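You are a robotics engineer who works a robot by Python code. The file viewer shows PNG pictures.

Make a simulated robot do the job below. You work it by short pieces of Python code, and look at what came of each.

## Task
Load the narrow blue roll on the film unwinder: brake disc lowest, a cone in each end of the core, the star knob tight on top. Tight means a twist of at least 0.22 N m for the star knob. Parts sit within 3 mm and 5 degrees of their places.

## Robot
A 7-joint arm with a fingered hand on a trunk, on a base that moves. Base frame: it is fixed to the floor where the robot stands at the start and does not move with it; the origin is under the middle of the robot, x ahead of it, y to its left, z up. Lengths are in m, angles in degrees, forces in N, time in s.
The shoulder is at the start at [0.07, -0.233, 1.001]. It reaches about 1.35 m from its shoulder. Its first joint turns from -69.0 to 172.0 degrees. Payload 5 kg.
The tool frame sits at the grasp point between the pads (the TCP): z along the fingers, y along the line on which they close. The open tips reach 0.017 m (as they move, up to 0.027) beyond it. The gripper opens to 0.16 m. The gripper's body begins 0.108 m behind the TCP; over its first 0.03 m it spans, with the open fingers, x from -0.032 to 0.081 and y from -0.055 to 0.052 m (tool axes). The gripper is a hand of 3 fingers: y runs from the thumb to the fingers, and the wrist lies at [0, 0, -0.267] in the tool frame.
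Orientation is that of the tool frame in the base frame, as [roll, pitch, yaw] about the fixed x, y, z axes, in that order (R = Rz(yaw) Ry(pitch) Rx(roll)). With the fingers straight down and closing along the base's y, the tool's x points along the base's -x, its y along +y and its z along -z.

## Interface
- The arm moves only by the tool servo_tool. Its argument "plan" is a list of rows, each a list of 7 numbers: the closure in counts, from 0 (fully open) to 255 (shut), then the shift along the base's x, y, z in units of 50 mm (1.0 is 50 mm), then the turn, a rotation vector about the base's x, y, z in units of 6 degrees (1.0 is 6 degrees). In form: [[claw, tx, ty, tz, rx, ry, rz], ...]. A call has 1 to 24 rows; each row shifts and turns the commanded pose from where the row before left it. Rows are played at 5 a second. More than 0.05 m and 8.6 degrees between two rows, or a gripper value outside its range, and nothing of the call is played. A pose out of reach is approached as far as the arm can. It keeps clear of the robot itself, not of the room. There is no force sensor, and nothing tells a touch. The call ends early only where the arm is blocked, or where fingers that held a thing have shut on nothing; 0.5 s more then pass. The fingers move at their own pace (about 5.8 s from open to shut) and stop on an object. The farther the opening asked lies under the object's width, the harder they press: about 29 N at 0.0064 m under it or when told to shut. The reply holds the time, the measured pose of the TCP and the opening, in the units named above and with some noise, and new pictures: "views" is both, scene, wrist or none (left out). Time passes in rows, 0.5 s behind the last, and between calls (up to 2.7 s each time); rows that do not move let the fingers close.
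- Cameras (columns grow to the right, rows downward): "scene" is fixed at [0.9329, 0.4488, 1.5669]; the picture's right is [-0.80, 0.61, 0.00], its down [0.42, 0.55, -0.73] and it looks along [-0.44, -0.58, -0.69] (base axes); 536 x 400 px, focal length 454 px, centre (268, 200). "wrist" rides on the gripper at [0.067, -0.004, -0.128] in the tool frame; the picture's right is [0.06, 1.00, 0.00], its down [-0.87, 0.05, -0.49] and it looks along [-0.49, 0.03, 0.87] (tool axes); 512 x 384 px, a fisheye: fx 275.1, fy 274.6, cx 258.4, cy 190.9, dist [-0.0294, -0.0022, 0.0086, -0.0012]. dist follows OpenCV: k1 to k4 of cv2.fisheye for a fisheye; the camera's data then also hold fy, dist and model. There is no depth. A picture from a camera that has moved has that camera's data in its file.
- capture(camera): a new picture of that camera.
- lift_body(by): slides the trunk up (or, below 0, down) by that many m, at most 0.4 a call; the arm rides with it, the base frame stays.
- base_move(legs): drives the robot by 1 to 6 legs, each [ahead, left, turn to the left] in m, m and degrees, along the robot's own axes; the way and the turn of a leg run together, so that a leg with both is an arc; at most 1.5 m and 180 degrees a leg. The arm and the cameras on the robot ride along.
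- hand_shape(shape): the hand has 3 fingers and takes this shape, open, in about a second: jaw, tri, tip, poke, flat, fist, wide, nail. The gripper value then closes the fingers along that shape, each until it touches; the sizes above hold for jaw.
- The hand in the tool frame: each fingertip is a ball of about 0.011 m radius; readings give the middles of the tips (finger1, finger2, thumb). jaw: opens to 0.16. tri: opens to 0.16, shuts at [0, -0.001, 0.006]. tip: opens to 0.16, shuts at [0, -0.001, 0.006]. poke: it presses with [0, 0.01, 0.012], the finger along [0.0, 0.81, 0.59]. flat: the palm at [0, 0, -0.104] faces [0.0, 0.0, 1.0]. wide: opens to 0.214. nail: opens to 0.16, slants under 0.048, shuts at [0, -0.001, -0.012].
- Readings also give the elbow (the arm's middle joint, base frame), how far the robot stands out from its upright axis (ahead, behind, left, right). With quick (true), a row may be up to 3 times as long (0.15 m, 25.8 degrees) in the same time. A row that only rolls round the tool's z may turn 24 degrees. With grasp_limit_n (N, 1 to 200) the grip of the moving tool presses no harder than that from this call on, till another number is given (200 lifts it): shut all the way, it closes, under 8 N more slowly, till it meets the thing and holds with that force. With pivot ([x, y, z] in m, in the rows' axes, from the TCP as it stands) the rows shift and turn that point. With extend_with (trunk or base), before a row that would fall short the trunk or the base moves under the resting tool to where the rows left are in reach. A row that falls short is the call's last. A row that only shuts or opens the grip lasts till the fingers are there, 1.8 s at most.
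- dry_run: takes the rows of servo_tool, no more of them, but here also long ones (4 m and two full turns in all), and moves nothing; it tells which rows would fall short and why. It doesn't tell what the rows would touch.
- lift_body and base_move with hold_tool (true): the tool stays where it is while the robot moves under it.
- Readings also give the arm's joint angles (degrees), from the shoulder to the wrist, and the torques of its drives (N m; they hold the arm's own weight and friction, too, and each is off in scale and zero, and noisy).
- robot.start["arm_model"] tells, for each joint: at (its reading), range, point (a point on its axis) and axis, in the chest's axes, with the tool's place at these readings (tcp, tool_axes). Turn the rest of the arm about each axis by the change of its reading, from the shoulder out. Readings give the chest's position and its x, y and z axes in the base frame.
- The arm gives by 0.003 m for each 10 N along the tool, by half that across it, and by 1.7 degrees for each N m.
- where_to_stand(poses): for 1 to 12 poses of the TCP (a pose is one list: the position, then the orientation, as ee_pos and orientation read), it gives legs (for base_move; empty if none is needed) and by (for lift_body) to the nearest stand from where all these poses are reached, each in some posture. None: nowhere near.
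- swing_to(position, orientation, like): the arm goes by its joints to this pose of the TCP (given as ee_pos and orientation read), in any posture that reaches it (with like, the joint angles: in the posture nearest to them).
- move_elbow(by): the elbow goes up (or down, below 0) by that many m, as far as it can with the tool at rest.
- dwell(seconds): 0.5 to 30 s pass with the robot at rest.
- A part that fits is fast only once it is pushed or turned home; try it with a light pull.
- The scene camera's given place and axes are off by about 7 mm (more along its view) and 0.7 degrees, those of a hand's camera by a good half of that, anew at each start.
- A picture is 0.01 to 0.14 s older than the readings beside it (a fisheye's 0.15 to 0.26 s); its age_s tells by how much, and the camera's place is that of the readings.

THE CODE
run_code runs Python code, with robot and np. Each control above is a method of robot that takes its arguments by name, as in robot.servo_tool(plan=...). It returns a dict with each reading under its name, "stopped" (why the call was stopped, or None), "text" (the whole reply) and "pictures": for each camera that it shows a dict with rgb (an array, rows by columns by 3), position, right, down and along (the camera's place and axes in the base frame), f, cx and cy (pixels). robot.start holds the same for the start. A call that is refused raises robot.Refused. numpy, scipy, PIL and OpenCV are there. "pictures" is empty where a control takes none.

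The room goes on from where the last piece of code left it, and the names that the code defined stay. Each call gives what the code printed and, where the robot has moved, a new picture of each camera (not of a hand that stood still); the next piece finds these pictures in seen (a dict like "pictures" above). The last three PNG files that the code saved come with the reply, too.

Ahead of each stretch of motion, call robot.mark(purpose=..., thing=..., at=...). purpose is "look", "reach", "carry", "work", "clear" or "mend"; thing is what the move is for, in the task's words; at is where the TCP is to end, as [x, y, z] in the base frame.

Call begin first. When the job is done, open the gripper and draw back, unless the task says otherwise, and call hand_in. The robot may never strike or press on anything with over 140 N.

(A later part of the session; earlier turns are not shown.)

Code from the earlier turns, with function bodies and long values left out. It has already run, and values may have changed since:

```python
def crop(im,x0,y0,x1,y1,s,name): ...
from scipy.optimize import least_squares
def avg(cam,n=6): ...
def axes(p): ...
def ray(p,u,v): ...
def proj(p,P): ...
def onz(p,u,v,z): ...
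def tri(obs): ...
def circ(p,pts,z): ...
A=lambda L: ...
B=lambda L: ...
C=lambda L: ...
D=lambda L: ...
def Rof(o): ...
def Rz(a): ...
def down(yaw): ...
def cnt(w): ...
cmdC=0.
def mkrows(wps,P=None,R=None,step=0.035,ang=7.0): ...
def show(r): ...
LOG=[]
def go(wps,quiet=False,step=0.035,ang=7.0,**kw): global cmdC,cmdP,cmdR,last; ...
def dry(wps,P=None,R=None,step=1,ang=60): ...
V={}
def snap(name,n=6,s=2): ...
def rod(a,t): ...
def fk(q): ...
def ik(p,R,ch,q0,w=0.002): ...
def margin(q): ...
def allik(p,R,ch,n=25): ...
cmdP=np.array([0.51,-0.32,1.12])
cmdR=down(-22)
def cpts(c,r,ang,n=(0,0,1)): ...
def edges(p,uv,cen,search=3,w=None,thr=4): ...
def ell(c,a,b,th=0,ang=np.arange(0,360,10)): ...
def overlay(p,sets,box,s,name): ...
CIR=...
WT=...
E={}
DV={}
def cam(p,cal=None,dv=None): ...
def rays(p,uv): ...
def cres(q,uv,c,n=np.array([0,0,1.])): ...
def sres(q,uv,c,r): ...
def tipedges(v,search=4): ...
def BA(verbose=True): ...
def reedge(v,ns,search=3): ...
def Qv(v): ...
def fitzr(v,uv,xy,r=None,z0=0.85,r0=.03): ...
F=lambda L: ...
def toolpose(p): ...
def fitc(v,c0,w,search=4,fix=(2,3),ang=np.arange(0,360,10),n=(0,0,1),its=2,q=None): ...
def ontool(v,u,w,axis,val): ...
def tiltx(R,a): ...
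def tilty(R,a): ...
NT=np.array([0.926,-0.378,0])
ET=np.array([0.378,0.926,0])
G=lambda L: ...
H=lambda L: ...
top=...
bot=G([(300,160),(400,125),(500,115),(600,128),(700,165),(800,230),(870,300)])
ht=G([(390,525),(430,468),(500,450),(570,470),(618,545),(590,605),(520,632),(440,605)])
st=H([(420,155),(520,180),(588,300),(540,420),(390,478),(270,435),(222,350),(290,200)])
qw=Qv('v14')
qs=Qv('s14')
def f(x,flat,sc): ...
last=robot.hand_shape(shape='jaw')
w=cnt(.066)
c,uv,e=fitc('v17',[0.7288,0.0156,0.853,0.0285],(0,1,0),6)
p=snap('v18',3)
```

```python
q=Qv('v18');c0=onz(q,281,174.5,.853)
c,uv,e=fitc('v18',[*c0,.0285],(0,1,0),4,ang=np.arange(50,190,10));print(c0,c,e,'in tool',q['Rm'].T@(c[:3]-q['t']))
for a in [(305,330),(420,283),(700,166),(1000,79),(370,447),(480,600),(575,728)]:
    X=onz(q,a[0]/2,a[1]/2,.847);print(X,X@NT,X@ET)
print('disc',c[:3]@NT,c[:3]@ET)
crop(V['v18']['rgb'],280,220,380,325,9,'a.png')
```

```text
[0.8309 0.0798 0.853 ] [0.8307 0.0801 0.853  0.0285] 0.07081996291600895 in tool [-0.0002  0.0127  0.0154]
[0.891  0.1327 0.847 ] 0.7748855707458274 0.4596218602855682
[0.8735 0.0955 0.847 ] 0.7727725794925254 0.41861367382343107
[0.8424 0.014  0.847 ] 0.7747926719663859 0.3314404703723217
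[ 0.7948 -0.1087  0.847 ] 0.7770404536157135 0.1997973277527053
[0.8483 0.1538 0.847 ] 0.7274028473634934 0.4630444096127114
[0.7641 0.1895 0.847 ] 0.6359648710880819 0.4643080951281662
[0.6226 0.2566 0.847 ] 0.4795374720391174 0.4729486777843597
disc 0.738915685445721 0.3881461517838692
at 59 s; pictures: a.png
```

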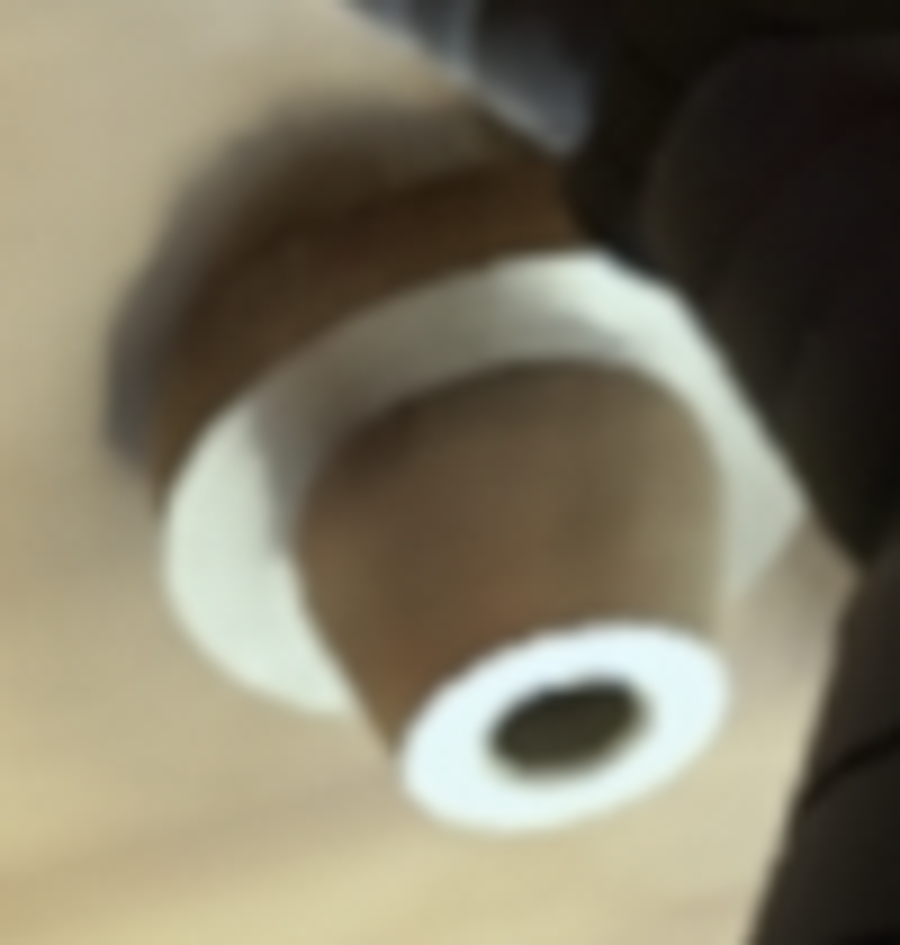

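```python
dt=0.7635*NT+0.452*ET;u=np.array([np.cos(np.radians(47)),np.sin(np.radians(47)),0])
P1=dt+u*0.012-np.array([.0008,.0002,0]);P1[2]=0.867
go([(P1,down(137),w,0.011)],quiet=True)
p=snap('v19',2);q=Qv('v19')
c,uv,e=fitc('v19',[*dt[:2],.853,.0285],None,4,ang=np.arange(-40,190,10));print(c,e,c[:3]@NT,c[:3]@ET)
```

```text
rows 7 err mm [0.459  0.7748 1.3   ] deg [-0.1514  0.2776  0.1003]
[0.8786 0.1291 0.853  0.0285] 0.12242062884675932 0.7647431350692036 0.45164956577058224
at 61 s; pictures: scene, wrist, w.png
```

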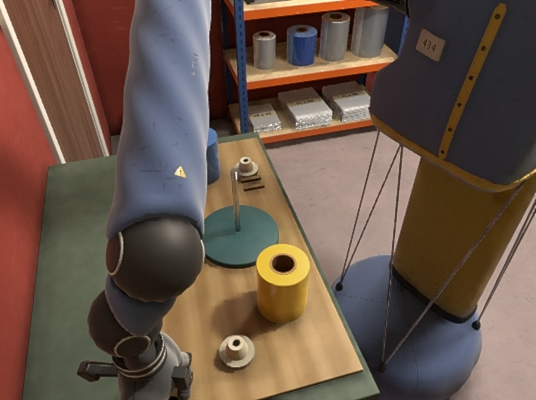

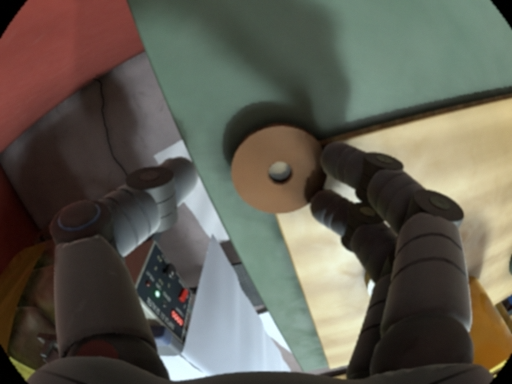

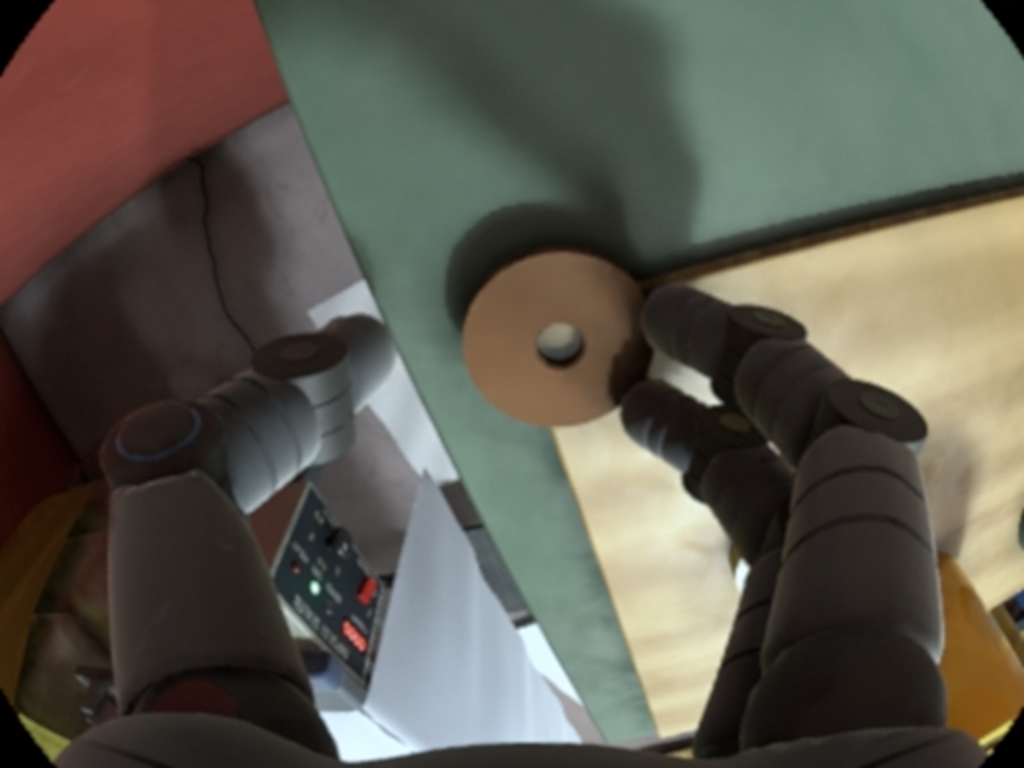

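```python
for a in [(660,283),(900,223),(552,432),(620,635)]:
    X=onz(q,a[0]/2,a[1]/2,.847);print(X,X@NT,X@ET)
dc=c[:2].copy()
robot.mark(purpose='reach',thing='brake disc',at=[float(dc[0]),float(dc[1]),0.859])
rows,P,R=mkrows([((*dc,0.873),down(137),w,0.008)])
r2,P,R=mkrows([((*dc,0.873),down(11),w)],P,R,ang=16)
r3,P,R=mkrows([((*dc,0.859),down(11),w,0.005)],P,R)
def play(rows,P,R,**kw):
    global last,cmdP,cmdR,cmdC
    last=robot.servo_tool(plan=rows,views='none',**kw);LOG.append(last);show(last)
    if last['stopped']: print(last['text']);cmdP=np.array(last['ee_pos']);cmdR=Rof(last['orientation'])
    else: cmdP,cmdR=np.array(P),R;print('err mm',(np.array(last['ee_pos'])-cmdP)*1000,'deg',(Rof(last['orientation'])*cmdR.inv()).as_rotvec(degrees=True))
    cmdC=rows[-1][0]
play(rows+r2+r3,P,R)
p=snap('v20',3);q=Qv('v20')
c,uv,e=fitc('v20',c,None,4,ang=np.arange(-90,110,10));print(c,e,'in tool',q['Rm'].T@(c[:3]-q['t']))
```

```text
[0.8737 0.0951 0.847 ] 0.7730872587248532 0.41830743881874816
[0.8403 0.0124 0.847 ] 0.7734207174833794 0.3291180803291133
[0.8527 0.1519 0.847 ] 0.7321774555749219 0.46294305835354166
[0.7347 0.1999 0.847 ] 0.6047743408821775 0.4627795081485525
stopped None
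clock 63.8
ee_pos [0.8801, 0.1294, 0.8592]
orientation [179.9, 0.1, -168.6]
grip_width 0.0653
fingertips [[0.0146, 0.0424, 0.006], [-0.0158, 0.0429, 0.0068], [0.0006, -0.0451, 0.0047]]
joint angles [100.9, 0.5, -114.7, 68.6, -70.6, 18.7, 57.7]
joint torques [59.13, 5.82, 18.17, -7.78, 0.09, 0.1, 0.38]
elbow [0.6251, -0.2047, 1.3418]
chest position [0.0076, -0.001, 1.2497]
err mm [1.5406 0.2919 0.2   ] deg [ 0.1175 -0.0787  0.4001]
[0.8788 0.1279 0.853  0.0285] 0.1323220062577197 in tool [ 0.0009 -0.001   0.0058]
at 64 s; pictures: scene, wrist, w.png
```

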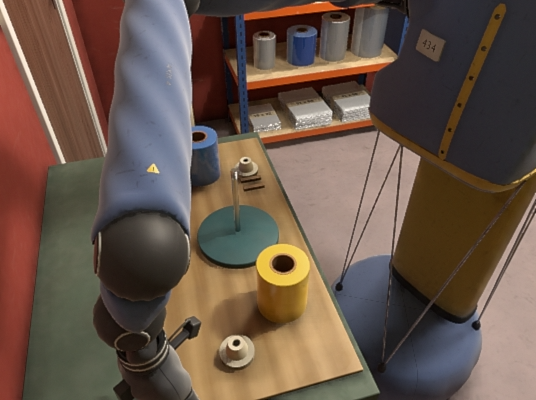

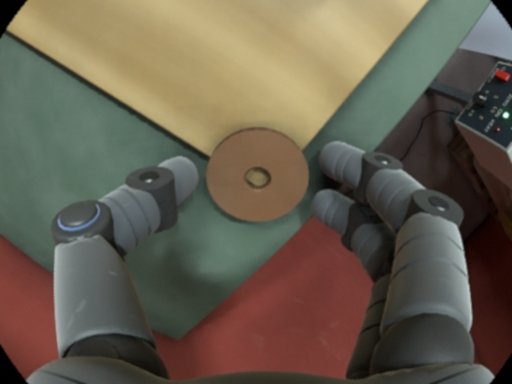

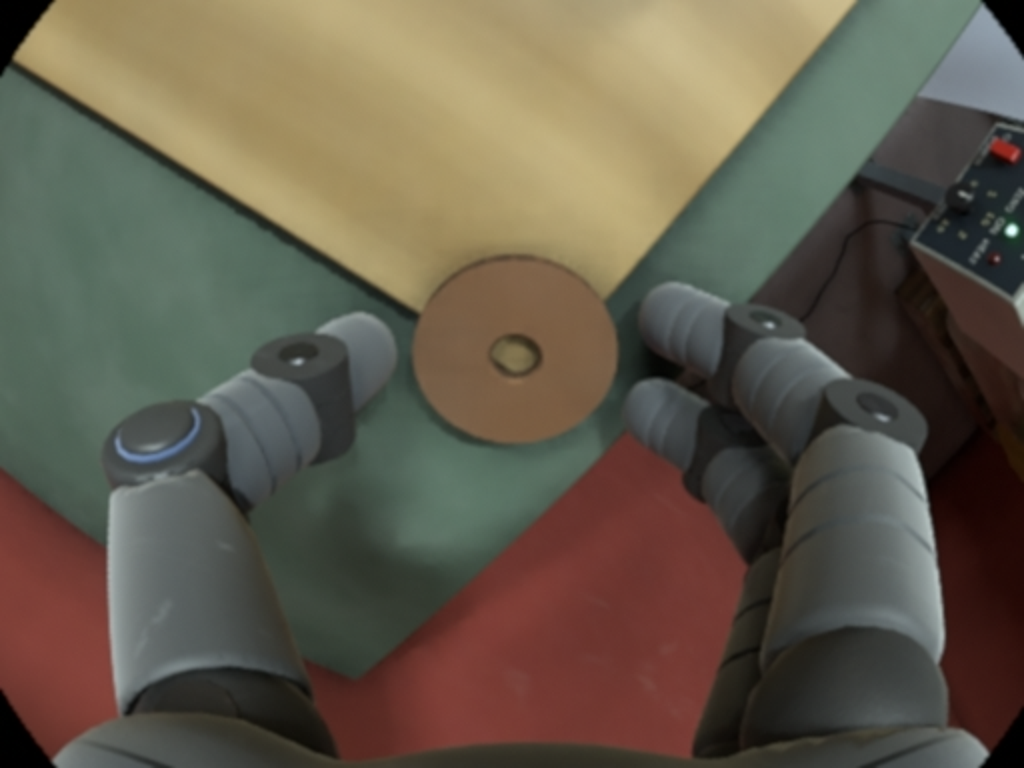

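```python
P1=np.array([0.878,0.1285,0.8575])
go([(P1,down(11),255)]*3,grasp_limit_n=15)
robot.mark(purpose='carry',thing='brake disc',at=[0.5885,-0.112,0.881])
go([(P1+[0,0,.024],down(11),255,0.008)])
p=snap('v21',3);crop(p['rgb'],150,110,370,240,5,'a.png')
```

```text
stopped None
clock 64.9
ee_pos [0.8785, 0.1295, 0.8596]
orientation [179.8, 0.1, -168.7]
grip_width 0.0486
fingertips [[0.0151, 0.0357, 0.0073], [-0.0151, 0.0352, 0.0067], [0.0005, -0.0371, 0.0053]]
joint angles [100.8, 0.6, -114.6, 68.6, -70.4, 18.6, 57.6]
joint torques [56.76, 6.65, 16.79, -7.27, -0.01, -0.12, 0.54]
elbow [0.6266, -0.2084, 1.3419]
chest position [0.0072, -0.0009, 1.2498]
rows 3 err mm [0.5 1.  2.1] deg [ 0.2156 -0.0594  0.3002]
stopped None
clock 65.9
ee_pos [0.8796, 0.129, 0.8827]
orientation [180.0, 0.0, -168.6]
grip_width 0.0471
fingertips [[0.015, 0.0347, 0.0059], [-0.0146, 0.0339, 0.0066], [-0.0005, -0.0346, 0.0031]]
joint angles [102.7, 0.6, -114.8, 69.3, -70.9, 20.1, 58.0]
joint torques [57.7, 5.98, 18.34, -9.76, 0.05, 0.24, 0.44]
elbow [0.626, -0.2048, 1.3584]
chest position [0.0074, -0.001, 1.25]
rows 3 err mm [1.6 0.5 1.2] deg [0.  0.  0.4]
at 66 s; pictures: scene, wrist, w.png, a.png
```

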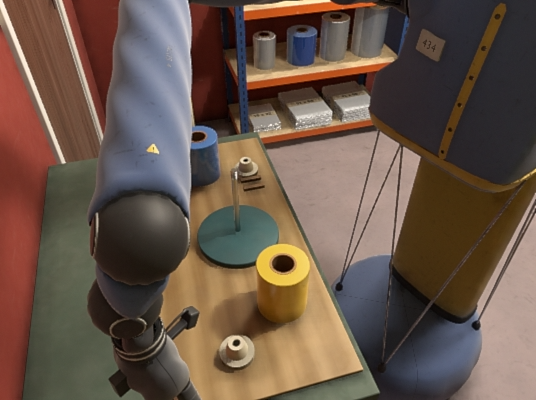

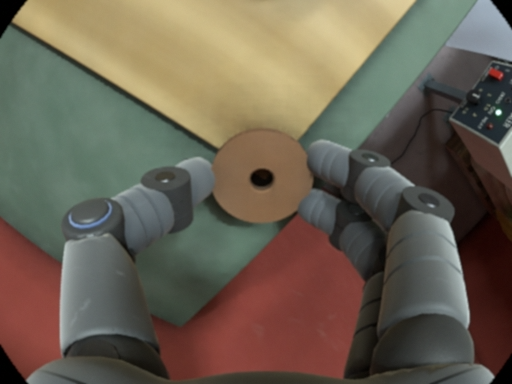

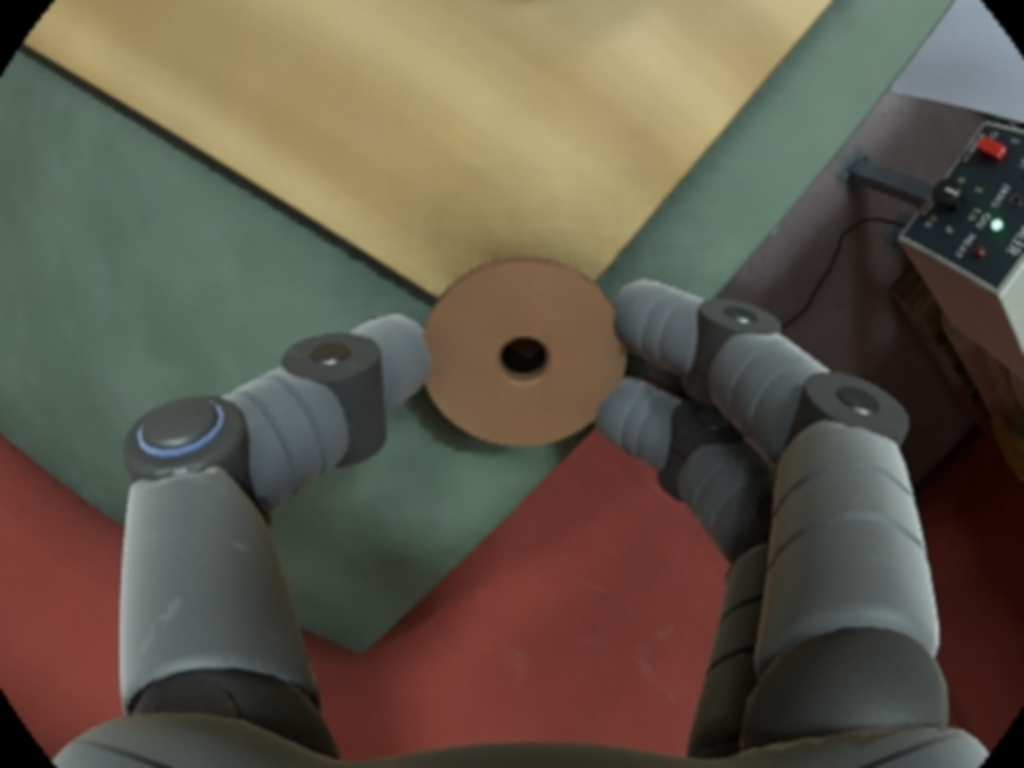

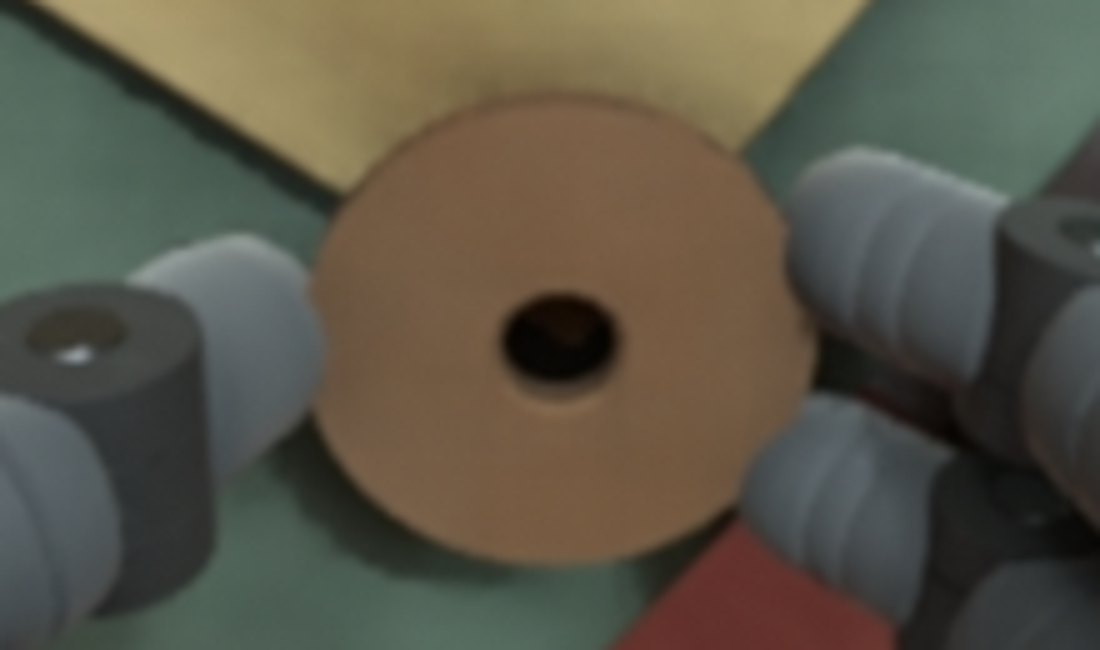

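```python
SP=np.array([0.5882,-0.1118])
go([((0.86,0.11,0.95),down(8),255,0.025),((0.76,0.02,1.045),down(-6),255,0.03),((0.65,-0.065,1.075),down(-20),255,0.03),((0.5875,-0.1135,1.06),down(-25),255,0.022)])
p=snap('v22',3);crop(p['rgb'],170,90,350,240,6,'a.png');V['s22']=avg('scene',3);crop(V['s22']['rgb'],200,130,280,210,10,'b.png')
```

```text
stopped None
clock 69.9
ee_pos [0.5867, -0.114, 1.0611]
orientation [180.0, -0.2, 155.4]
grip_width 0.0471
fingertips [[0.015, 0.0347, 0.0059], [-0.0146, 0.0339, 0.0066], [0.0001, -0.0351, 0.0054]]
joint angles [128.1, 32.9, -114.2, 127.5, -69.1, 23.6, 116.9]
joint torques [40.54, -3.15, 16.72, -10.86, 0.04, 0.22, 0.18]
elbow [0.4621, -0.5097, 1.5433]
chest position [0.0053, -0.0046, 1.2504]
rows 18 err mm [-0.8 -0.5  1.1] deg [0.0839 0.1816 0.4   ]
at 70 s; pictures: scene, wrist, w.png, a.png, b.png
```

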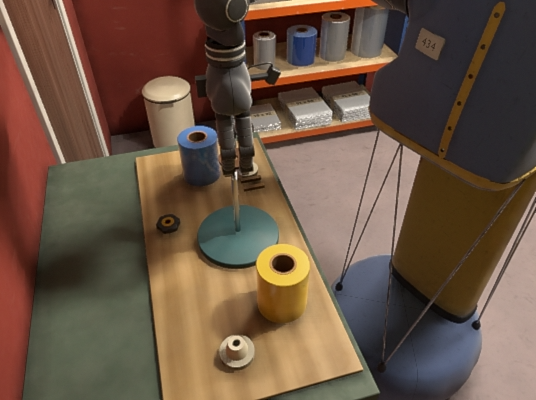

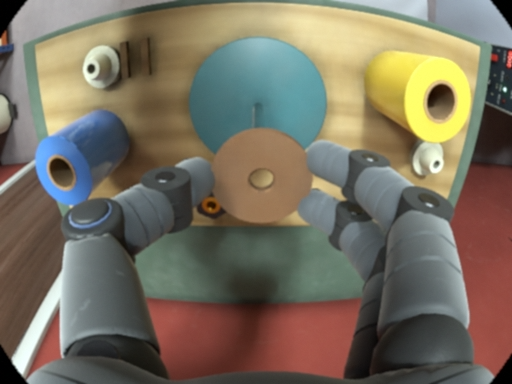

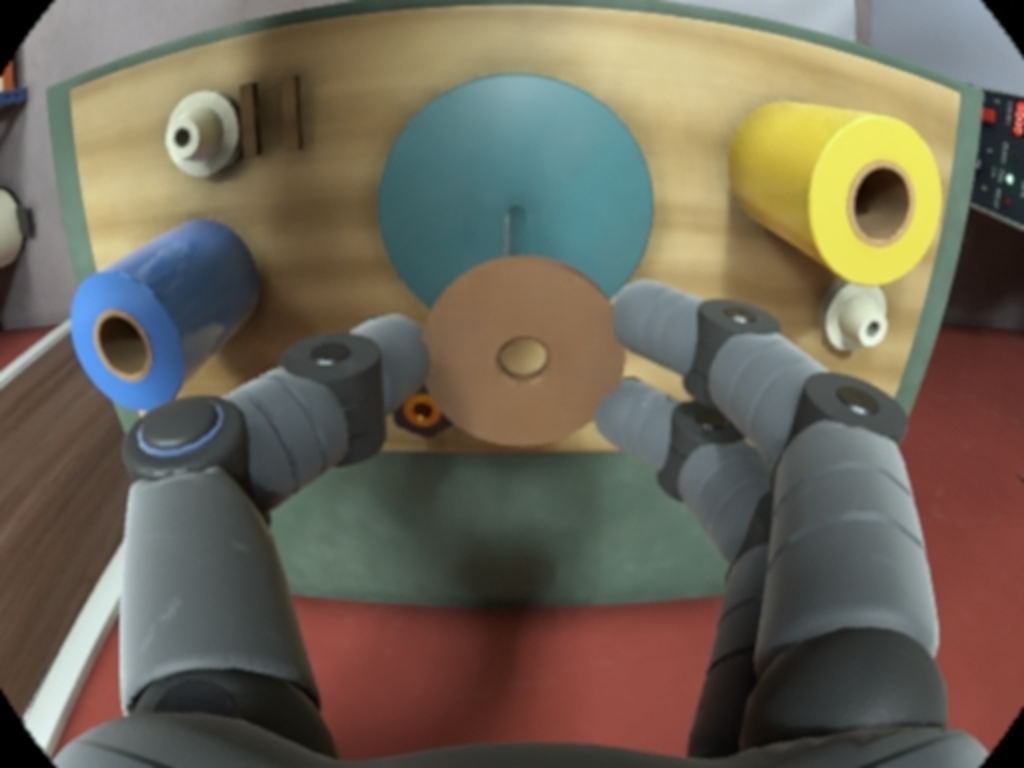

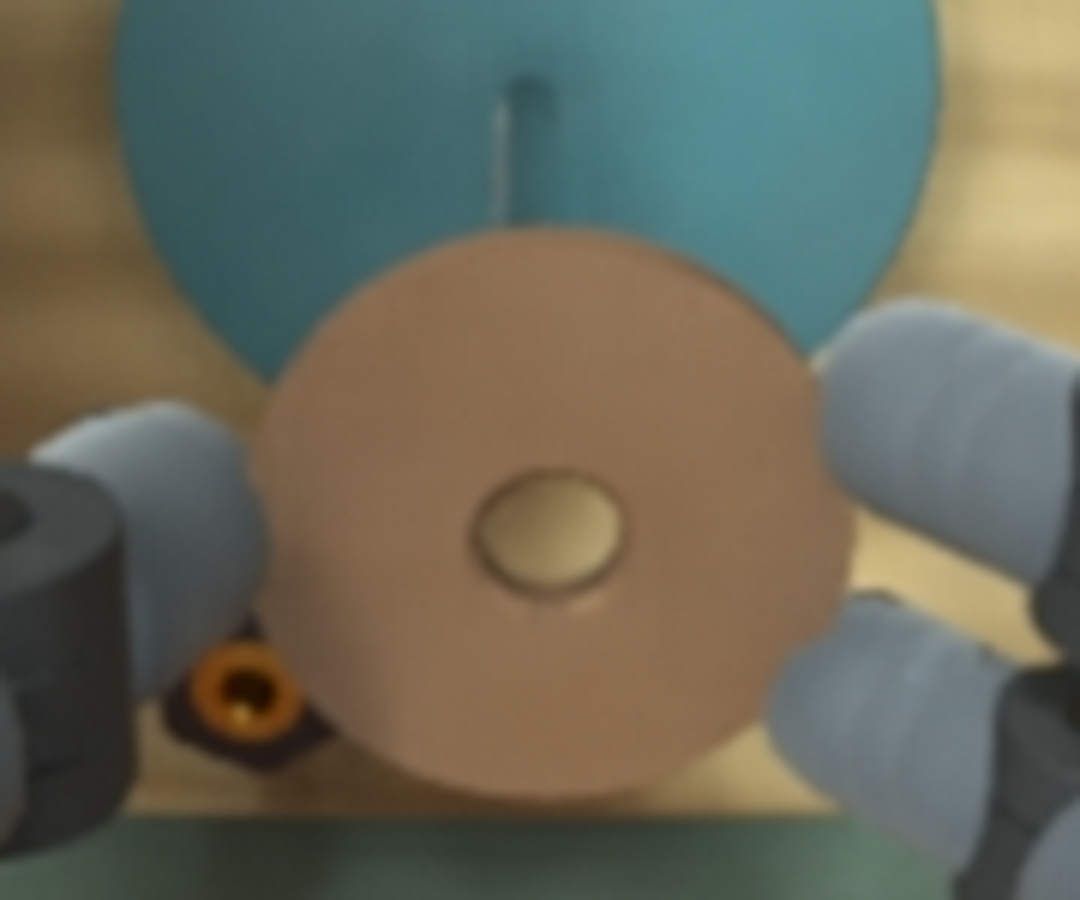

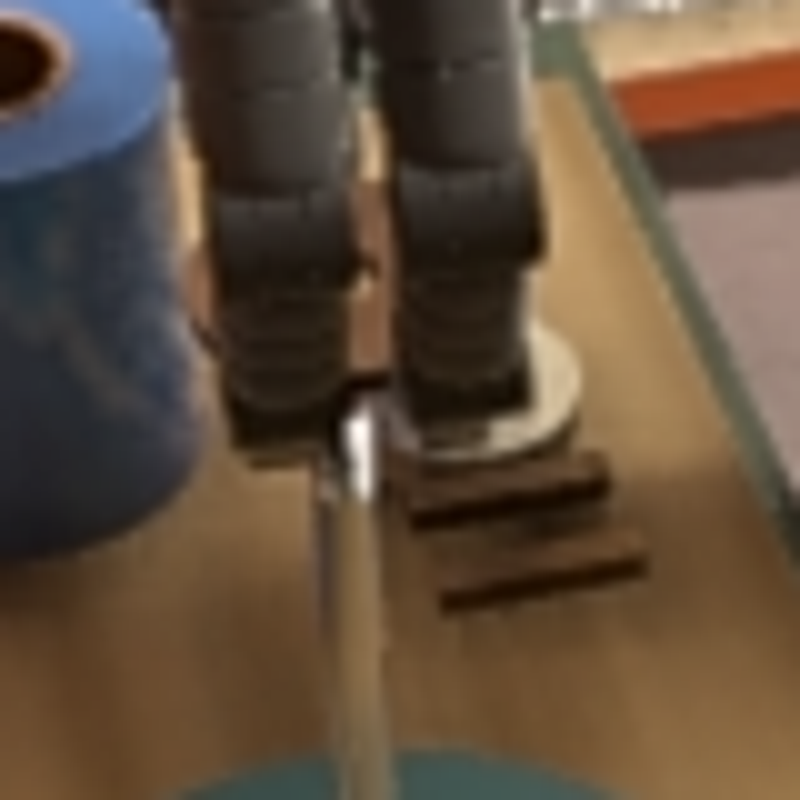

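```python
def register(v,ns,search=(4,2),keep=True):
    DV.setdefault(v,np.zeros(6))
    for s_ in search:
        reedge(v,ns,s_)
        def f(x):
            q=cam(V[v],dv=x);r=[]
            for n in ns.split():
                uv=E[v,n]
                if len(uv):
                    e=cres(q,uv,CIR[n]);r.append(np.sign(e)*np.sqrt(np.log1p((e/.4)**2))*min(1,np.sqrt(12/len(uv)))*1.5)
            return np.concatenate(r+[x/np.r_[[.001]*3,[.003]*3]])
        DV[v]=least_squares(f,DV[v],x_scale=1e-3).x
    print(v,'dv',DV[v],{n:(len(E[v,n]),round(float(np.median(np.abs(cres(Qv(v),E[v,n],CIR[n])))),2)) for n in ns.split() if len(E[v,n])})
register('v22','base blue bluec yel c1h c2h')
def fitbody(v,c0,n0,parts,prior_n=0.05,its=(4,2),name=None,box=(170,90,350,240),s=6,q=None):
    # parts: (offset along n, radius, angles or fixed uv, weight)
    q=q or Qv(v);c=np.array(c0,float);n0=np.array(n0,float);n0/=np.linalg.norm(n0)
    a=np.cross(n0,[1,0,0] if abs(n0[0])<.8 else [0,1,0]);a/=np.linalg.norm(a);b=np.cross(n0,a);x=np.r_[c,0,0]
    def nn(x): n=n0+a*x[3]+b*x[4];return n/np.linalg.norm(n)
    for s_ in its:
        n=nn(x);U=[np.array(an) if np.ndim(an)==2 else edges(V[v],proj(q,cpts(x[:3]+n*o,r,an,n)),proj(q,x[:3]+n*o)[0],s_,w) for o,r,an,w in parts]
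        def f(x):
            n=nn(x);return np.concatenate([cres(q,uv,[*(x[:3]+n*o),r],n) for uv,(o,r,_,_) in zip(U,parts) if len(uv)]+[x[3:]/prior_n*.3])
        r_=least_squares(f,x,x_scale=[1e-3]*3+[.02]*2,loss='soft_l1',f_scale=.4);x=r_.x
    n=nn(x);print('c',x[:3],'n',n,'res',[(len(uv),round(float(np.median(cres(q,uv,[*(x[:3]+n*o),r],n))),2),round(float(np.median(np.abs(cres(q,uv,[*(x[:3]+n*o),r],n)))),2)) for uv,(o,r,_,_) in zip(U,parts) if len(uv)])
    if 't' in q: print(' in tool',q['Rm'].T@(x[:3]-q['t']),q['Rm'].T@n)
    if name: overlay(V[v],[np.vstack([u for u in U if len(u)]),np.vstack([proj(q,cpts(x[:3]+n*o,r,np.arange(0,360,6),n)) for o,r,_,_ in parts])],box,s,name)
    return x[:3],n
q=Qv('v22');c0=q['t']+q['Rm']@[0,0.002,0.005]
K=lambda L:[(170+x/6,90+y/6) for x,y in L]
cD,nD=fitbody('v22',c0,(0,0,1),[(0,.0285,np.arange(-65,15,6),None),(0,.0285,K([(857,520),(853,570),(262,410),(250,460)]),None),(-.0056,.0285,np.arange(110,205,6),(-1,0,1)),(0,.0076,K([(470,535),(550,466),(633,535),(550,613),(492,484),(610,484)]),None)],name='a.png')
print('offset',cD[:2]-SP)
```

```text
v22 dv [ 0.0023  0.0013  0.0011  0.0009 -0.0108  0.0039] {'base': (27, 0.1), 'blue': (35, 0.27), 'bluec': (36, 0.11), 'yel': (35, 0.21), 'c1h': (36, 0.08), 'c2h': (36, 0.38)}
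c [ 0.5888 -0.111   1.0559] n [-0.025   0.0296  0.9993] res [(14, 0.02, 0.15), (4, 0.35, 0.35), (16, -0.08, 0.09), (6, 0.05, 0.36)]
 in tool [0.0005 0.0013 0.0058] [ 0.0293  0.0225 -0.9993]
offset [0.0006 0.0008]
at 70 s; pictures: a.png
```

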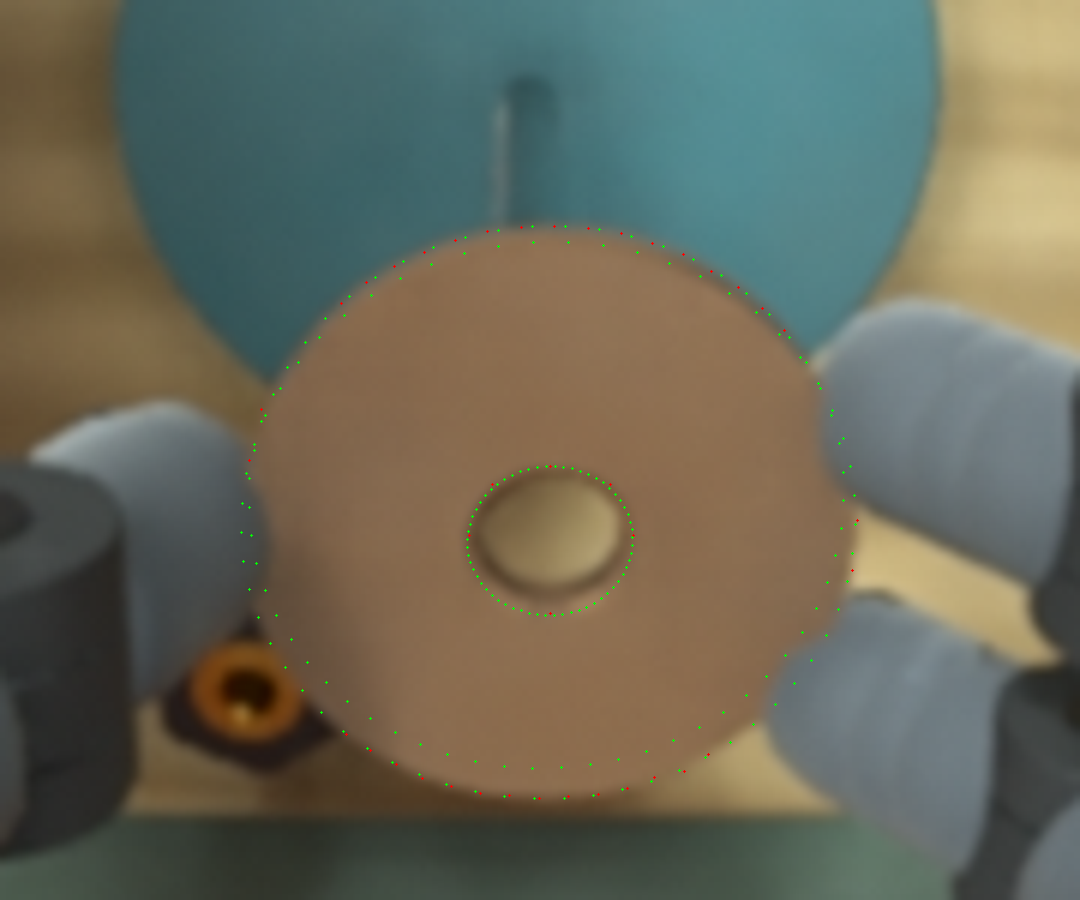

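```python
P1=cmdP+[-0.0006,-0.0008,0]
go([((*P1[:2],1.045),down(-25),255,0.008),((*P1[:2],1.033),down(-25),255,0.004)])
p=snap('v23',3);register('v23','base blue bluec yel c1h');crop(p['rgb'],170,90,350,240,6,'a.png')
```

```text
stopped None
clock 71.1
ee_pos [0.5873, -0.1132, 1.0371]
orientation [180.0, -0.1, 155.4]
grip_width 0.0471
fingertips [[0.015, 0.0347, 0.0059], [-0.0146, 0.0339, 0.0066], [0.0001, -0.0351, 0.0038]]
joint angles [126.0, 32.9, -114.7, 127.9, -68.7, 21.0, 117.1]
joint torques [35.07, -4.57, 14.42, -5.98, 0.54, 0.61, 0.23]
elbow [0.474, -0.5103, 1.5275]
chest position [0.0052, -0.0041, 1.2506]
rows 5 err mm [0.4 1.1 4.1] deg [0.0419 0.0908 0.4   ]
v23 dv [-0.0008 -0.0002  0.0015 -0.0015  0.0009 -0.0018] {'base': (26, 0.1), 'blue': (29, 0.2), 'bluec': (36, 0.1), 'yel': (36, 0.19), 'c1h': (36, 0.08)}
at 71 s; pictures: scene, wrist, w.png, a.png
```

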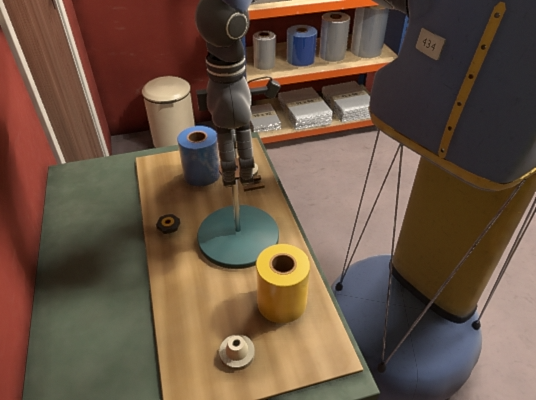

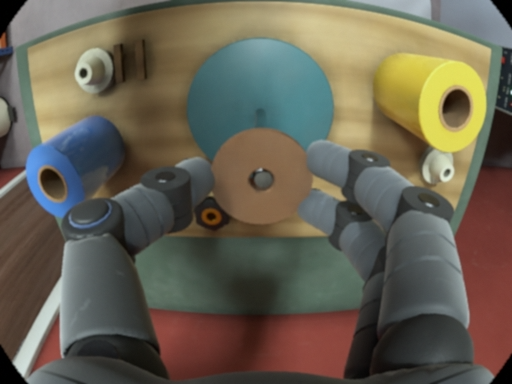

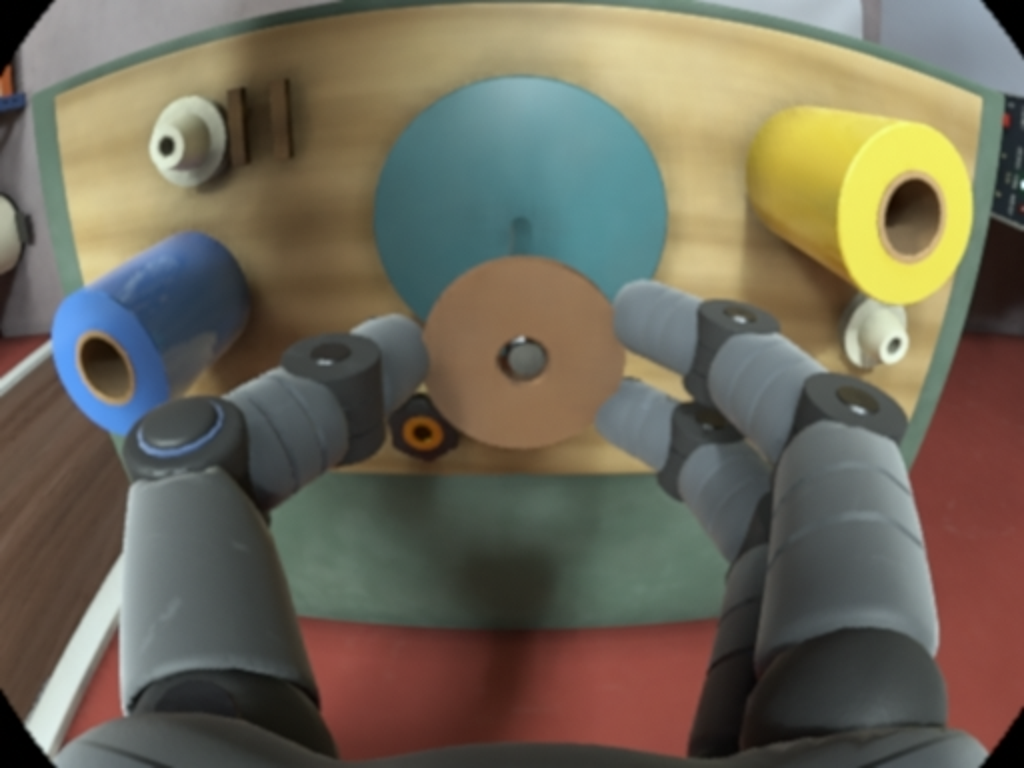

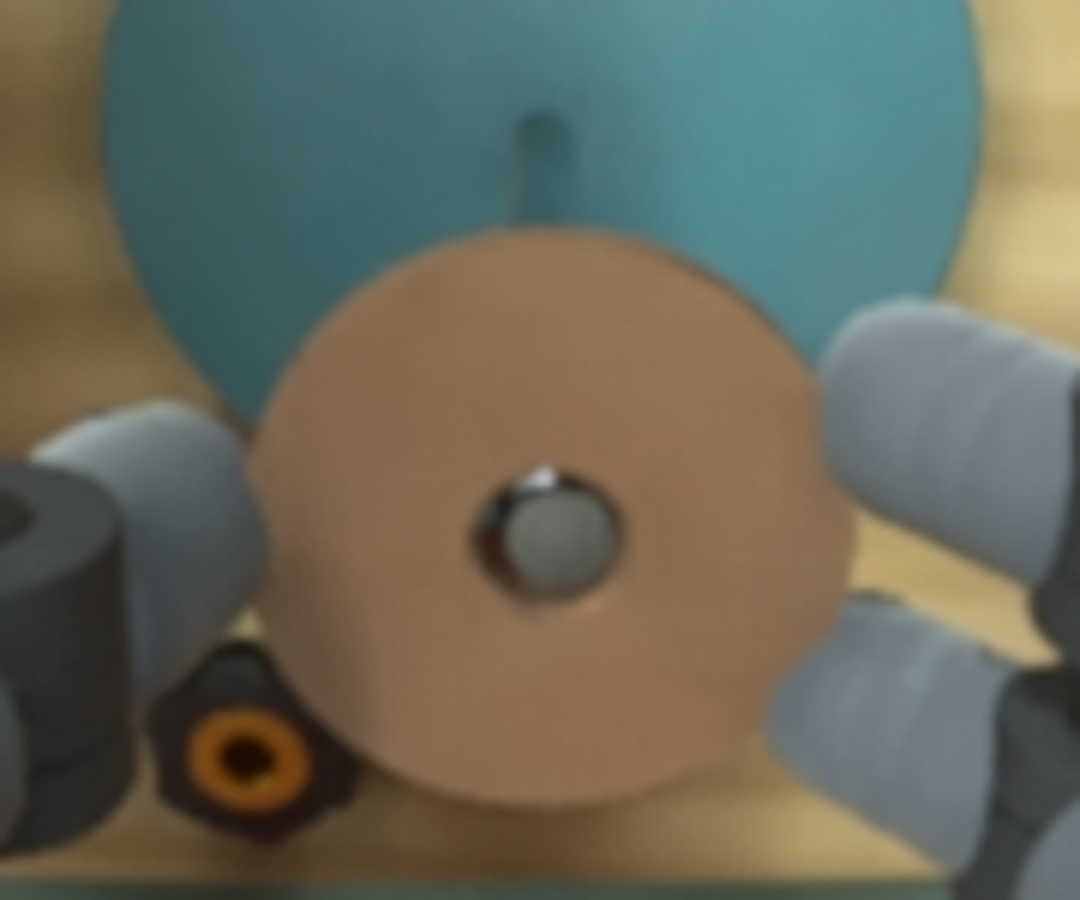

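```python
q=Qv('v23');c0=q['t']+q['Rm']@[0.0005,0.0013,0.0058]
cD,nD=fitbody('v23',c0,(0,0,1),[(0,.0285,np.arange(-65,15,6),None),(0,.0285,K([(857,520),(853,570),(262,410),(250,460)]),None),(-.0056,.0285,np.arange(110,205,6),(-1,0,1)),(0,.0076,K([(468,537),(550,468),(632,537),(550,617),(492,486),(610,486)]),None)])
spe=K([(503,538),(560,488),(617,538),(560,592),(520,500),(600,500),(600,575),(520,575)])
for z in(1.027,1.0304):
    s=least_squares(lambda x:cres(q,spe,[x[0],x[1],z,x[2]]),[*SP,.0055],x_scale=1e-3);print(z,s.x,'spindle - hole',s.x[:2]-cD[:2])
crop(V['v23']['rgb'],240,160,285,200,22,'a.png')
```

```text
c [ 0.5874 -0.1124  1.0329] n [-0.0345  0.0462  0.9983] res [(14, -0.0, 0.13), (4, 0.32, 0.36), (16, -0.03, 0.05), (6, -0.03, 0.26)]
 in tool [0.0006 0.0012 0.0051] [ 0.0531  0.0276 -0.9982]
1.027 [ 0.5901 -0.1123  0.0055] spindle - hole [0.0027 0.0001]
1.0304 [ 0.5884 -0.1117  0.0054] spindle - hole [0.001  0.0007]
at 71 s; pictures: a.png
```

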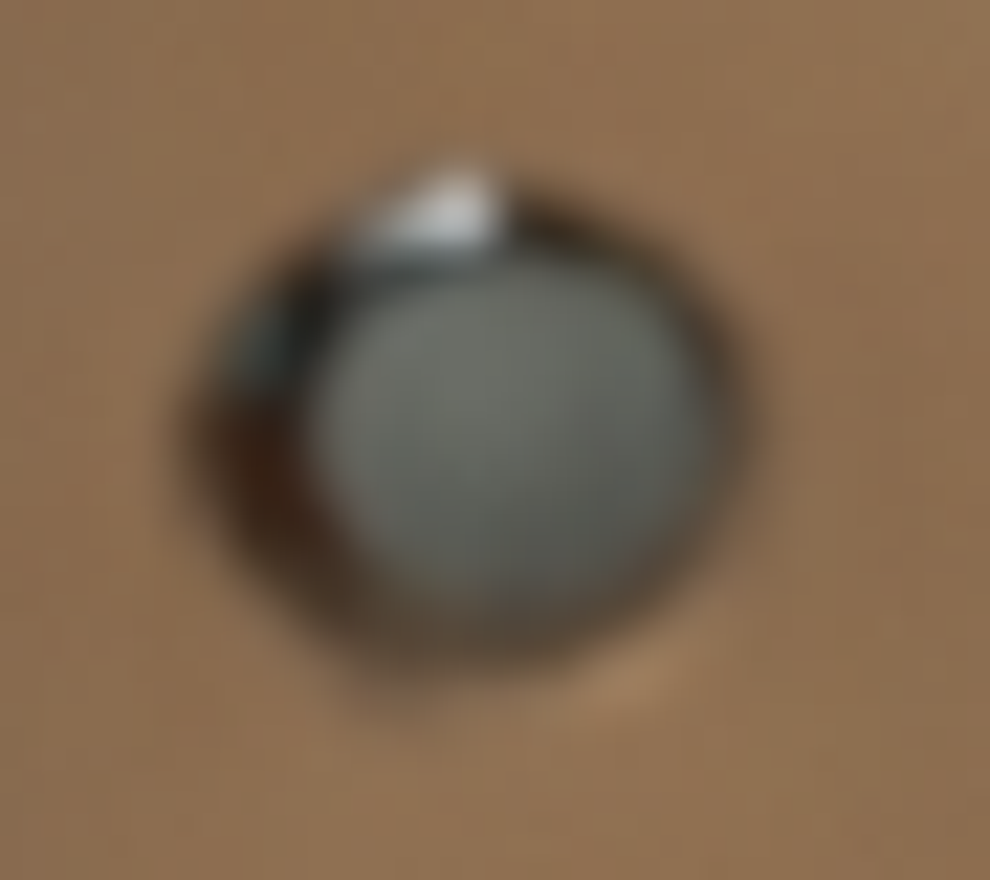

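```python
P1=cmdP+[0.0022,0.0006,0]
go([((*P1[:2],1.037),down(-25),255,0.008),((*P1[:2],1.028),down(-25),255,0.003)])
p=snap('v24',3);register('v24','base blue bluec yel c1h');crop(p['rgb'],170,90,350,240,6,'a.png')
```

```text
stopped None
clock 72.2
ee_pos [0.5893, -0.1131, 1.0284]
orientation [-179.9, -0.3, 155.4]
grip_width 0.047
fingertips [[0.015, 0.0347, 0.0059], [-0.0146, 0.0339, 0.0066], [0.0003, -0.035, 0.0056]]
joint angles [125.1, 32.6, -114.9, 127.8, -68.6, 20.3, 117.1]
joint torques [41.52, -3.22, 18.88, -8.3, 0.17, 0.19, 0.49]
elbow [0.4827, -0.5067, 1.5218]
chest position [0.0057, -0.0042, 1.2503]
rows 4 err mm [0.2 0.6 0.4] deg [0.0351 0.3143 0.4003]
v24 dv [ 0.0002  0.0007  0.0021 -0.0008 -0.0025  0.0001] {'base': (26, 0.11), 'blue': (30, 0.21), 'bluec': (36, 0.12), 'yel': (35, 0.18), 'c1h': (36, 0.11)}
at 72 s; pictures: scene, wrist, w.png, a.png
```

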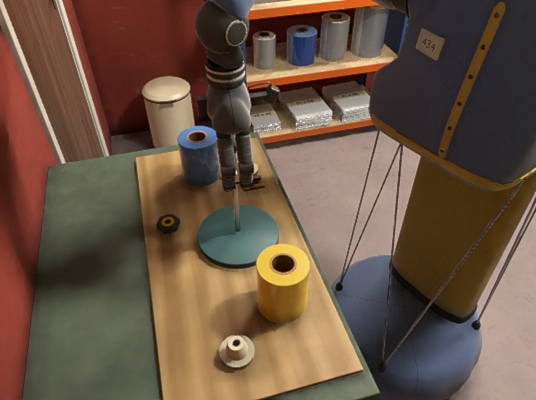

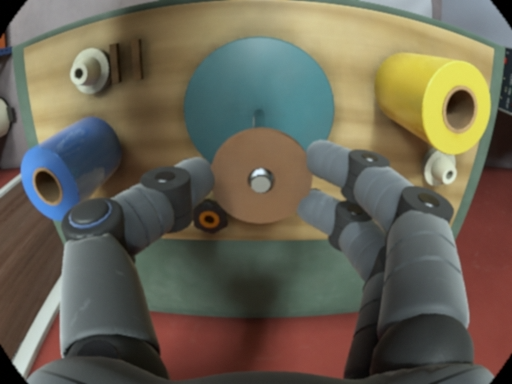

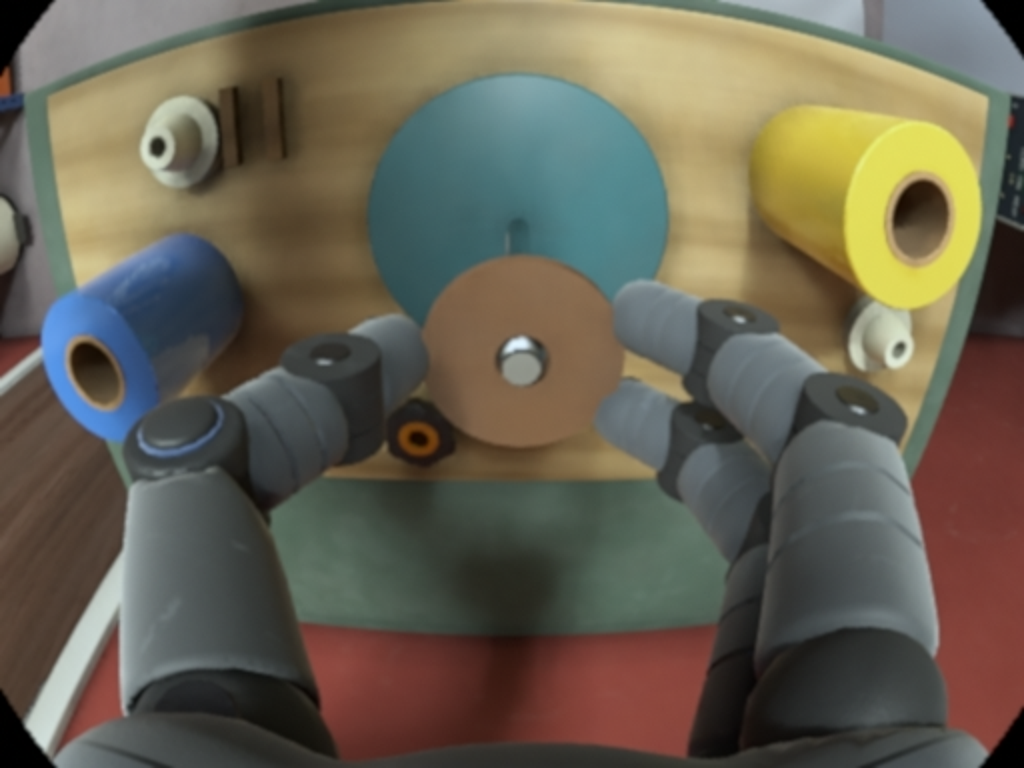

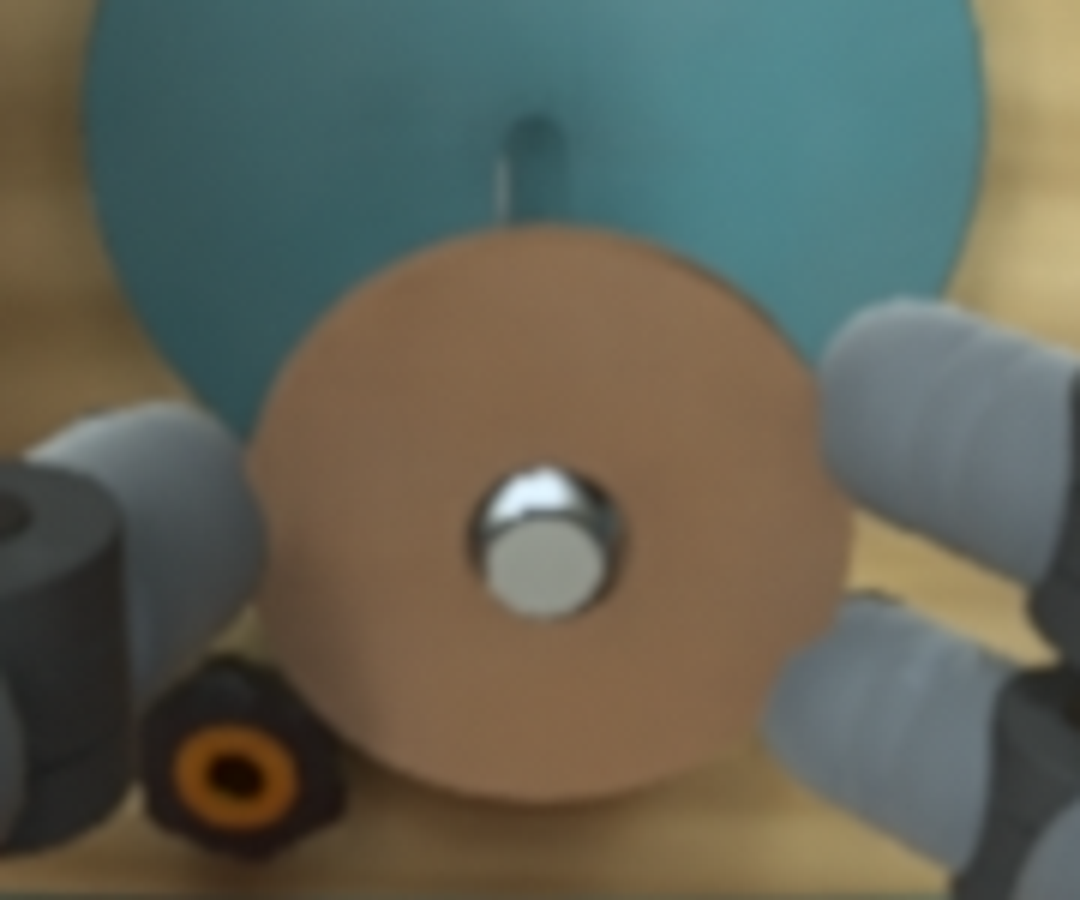

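```python
q=Qv('v24');spe=K([(484,568),(545,520),(604,568),(545,617),(502,533),(588,533),(588,603),(502,603)]);E['v24','sp']=np.array(spe)
E['v23','sp']=np.array(K([(503,538),(560,488),(617,538),(520,500),(600,500),(520,575)]))
P1=cmdP.copy()
go([((*P1[:2],0.95),down(-25),255,0.02),((*P1[:2],0.932),down(-25),255,0.009)])
p=snap('v25',2)
```

```text
stopped None
clock 73.8
ee_pos [0.5897, -0.1136, 0.9326]
orientation [179.9, 0.1, 155.3]
grip_width 0.047
fingertips [[0.015, 0.0347, 0.0059], [-0.0146, 0.0339, 0.0066], [0.0003, -0.035, 0.0056]]
joint angles [117.7, 31.4, -119.0, 128.1, -65.2, 9.9, 117.6]
joint torques [43.21, -0.53, 18.45, -5.62, 0.15, 0.25, 0.28]
elbow [0.5184, -0.4977, 1.4663]
chest position [0.005, -0.0043, 1.2509]
rows 6 err mm [0.6 0.1 0.6] deg [ 0.0487 -0.1328  0.3001]
at 74 s; pictures: scene, wrist, w.png
```

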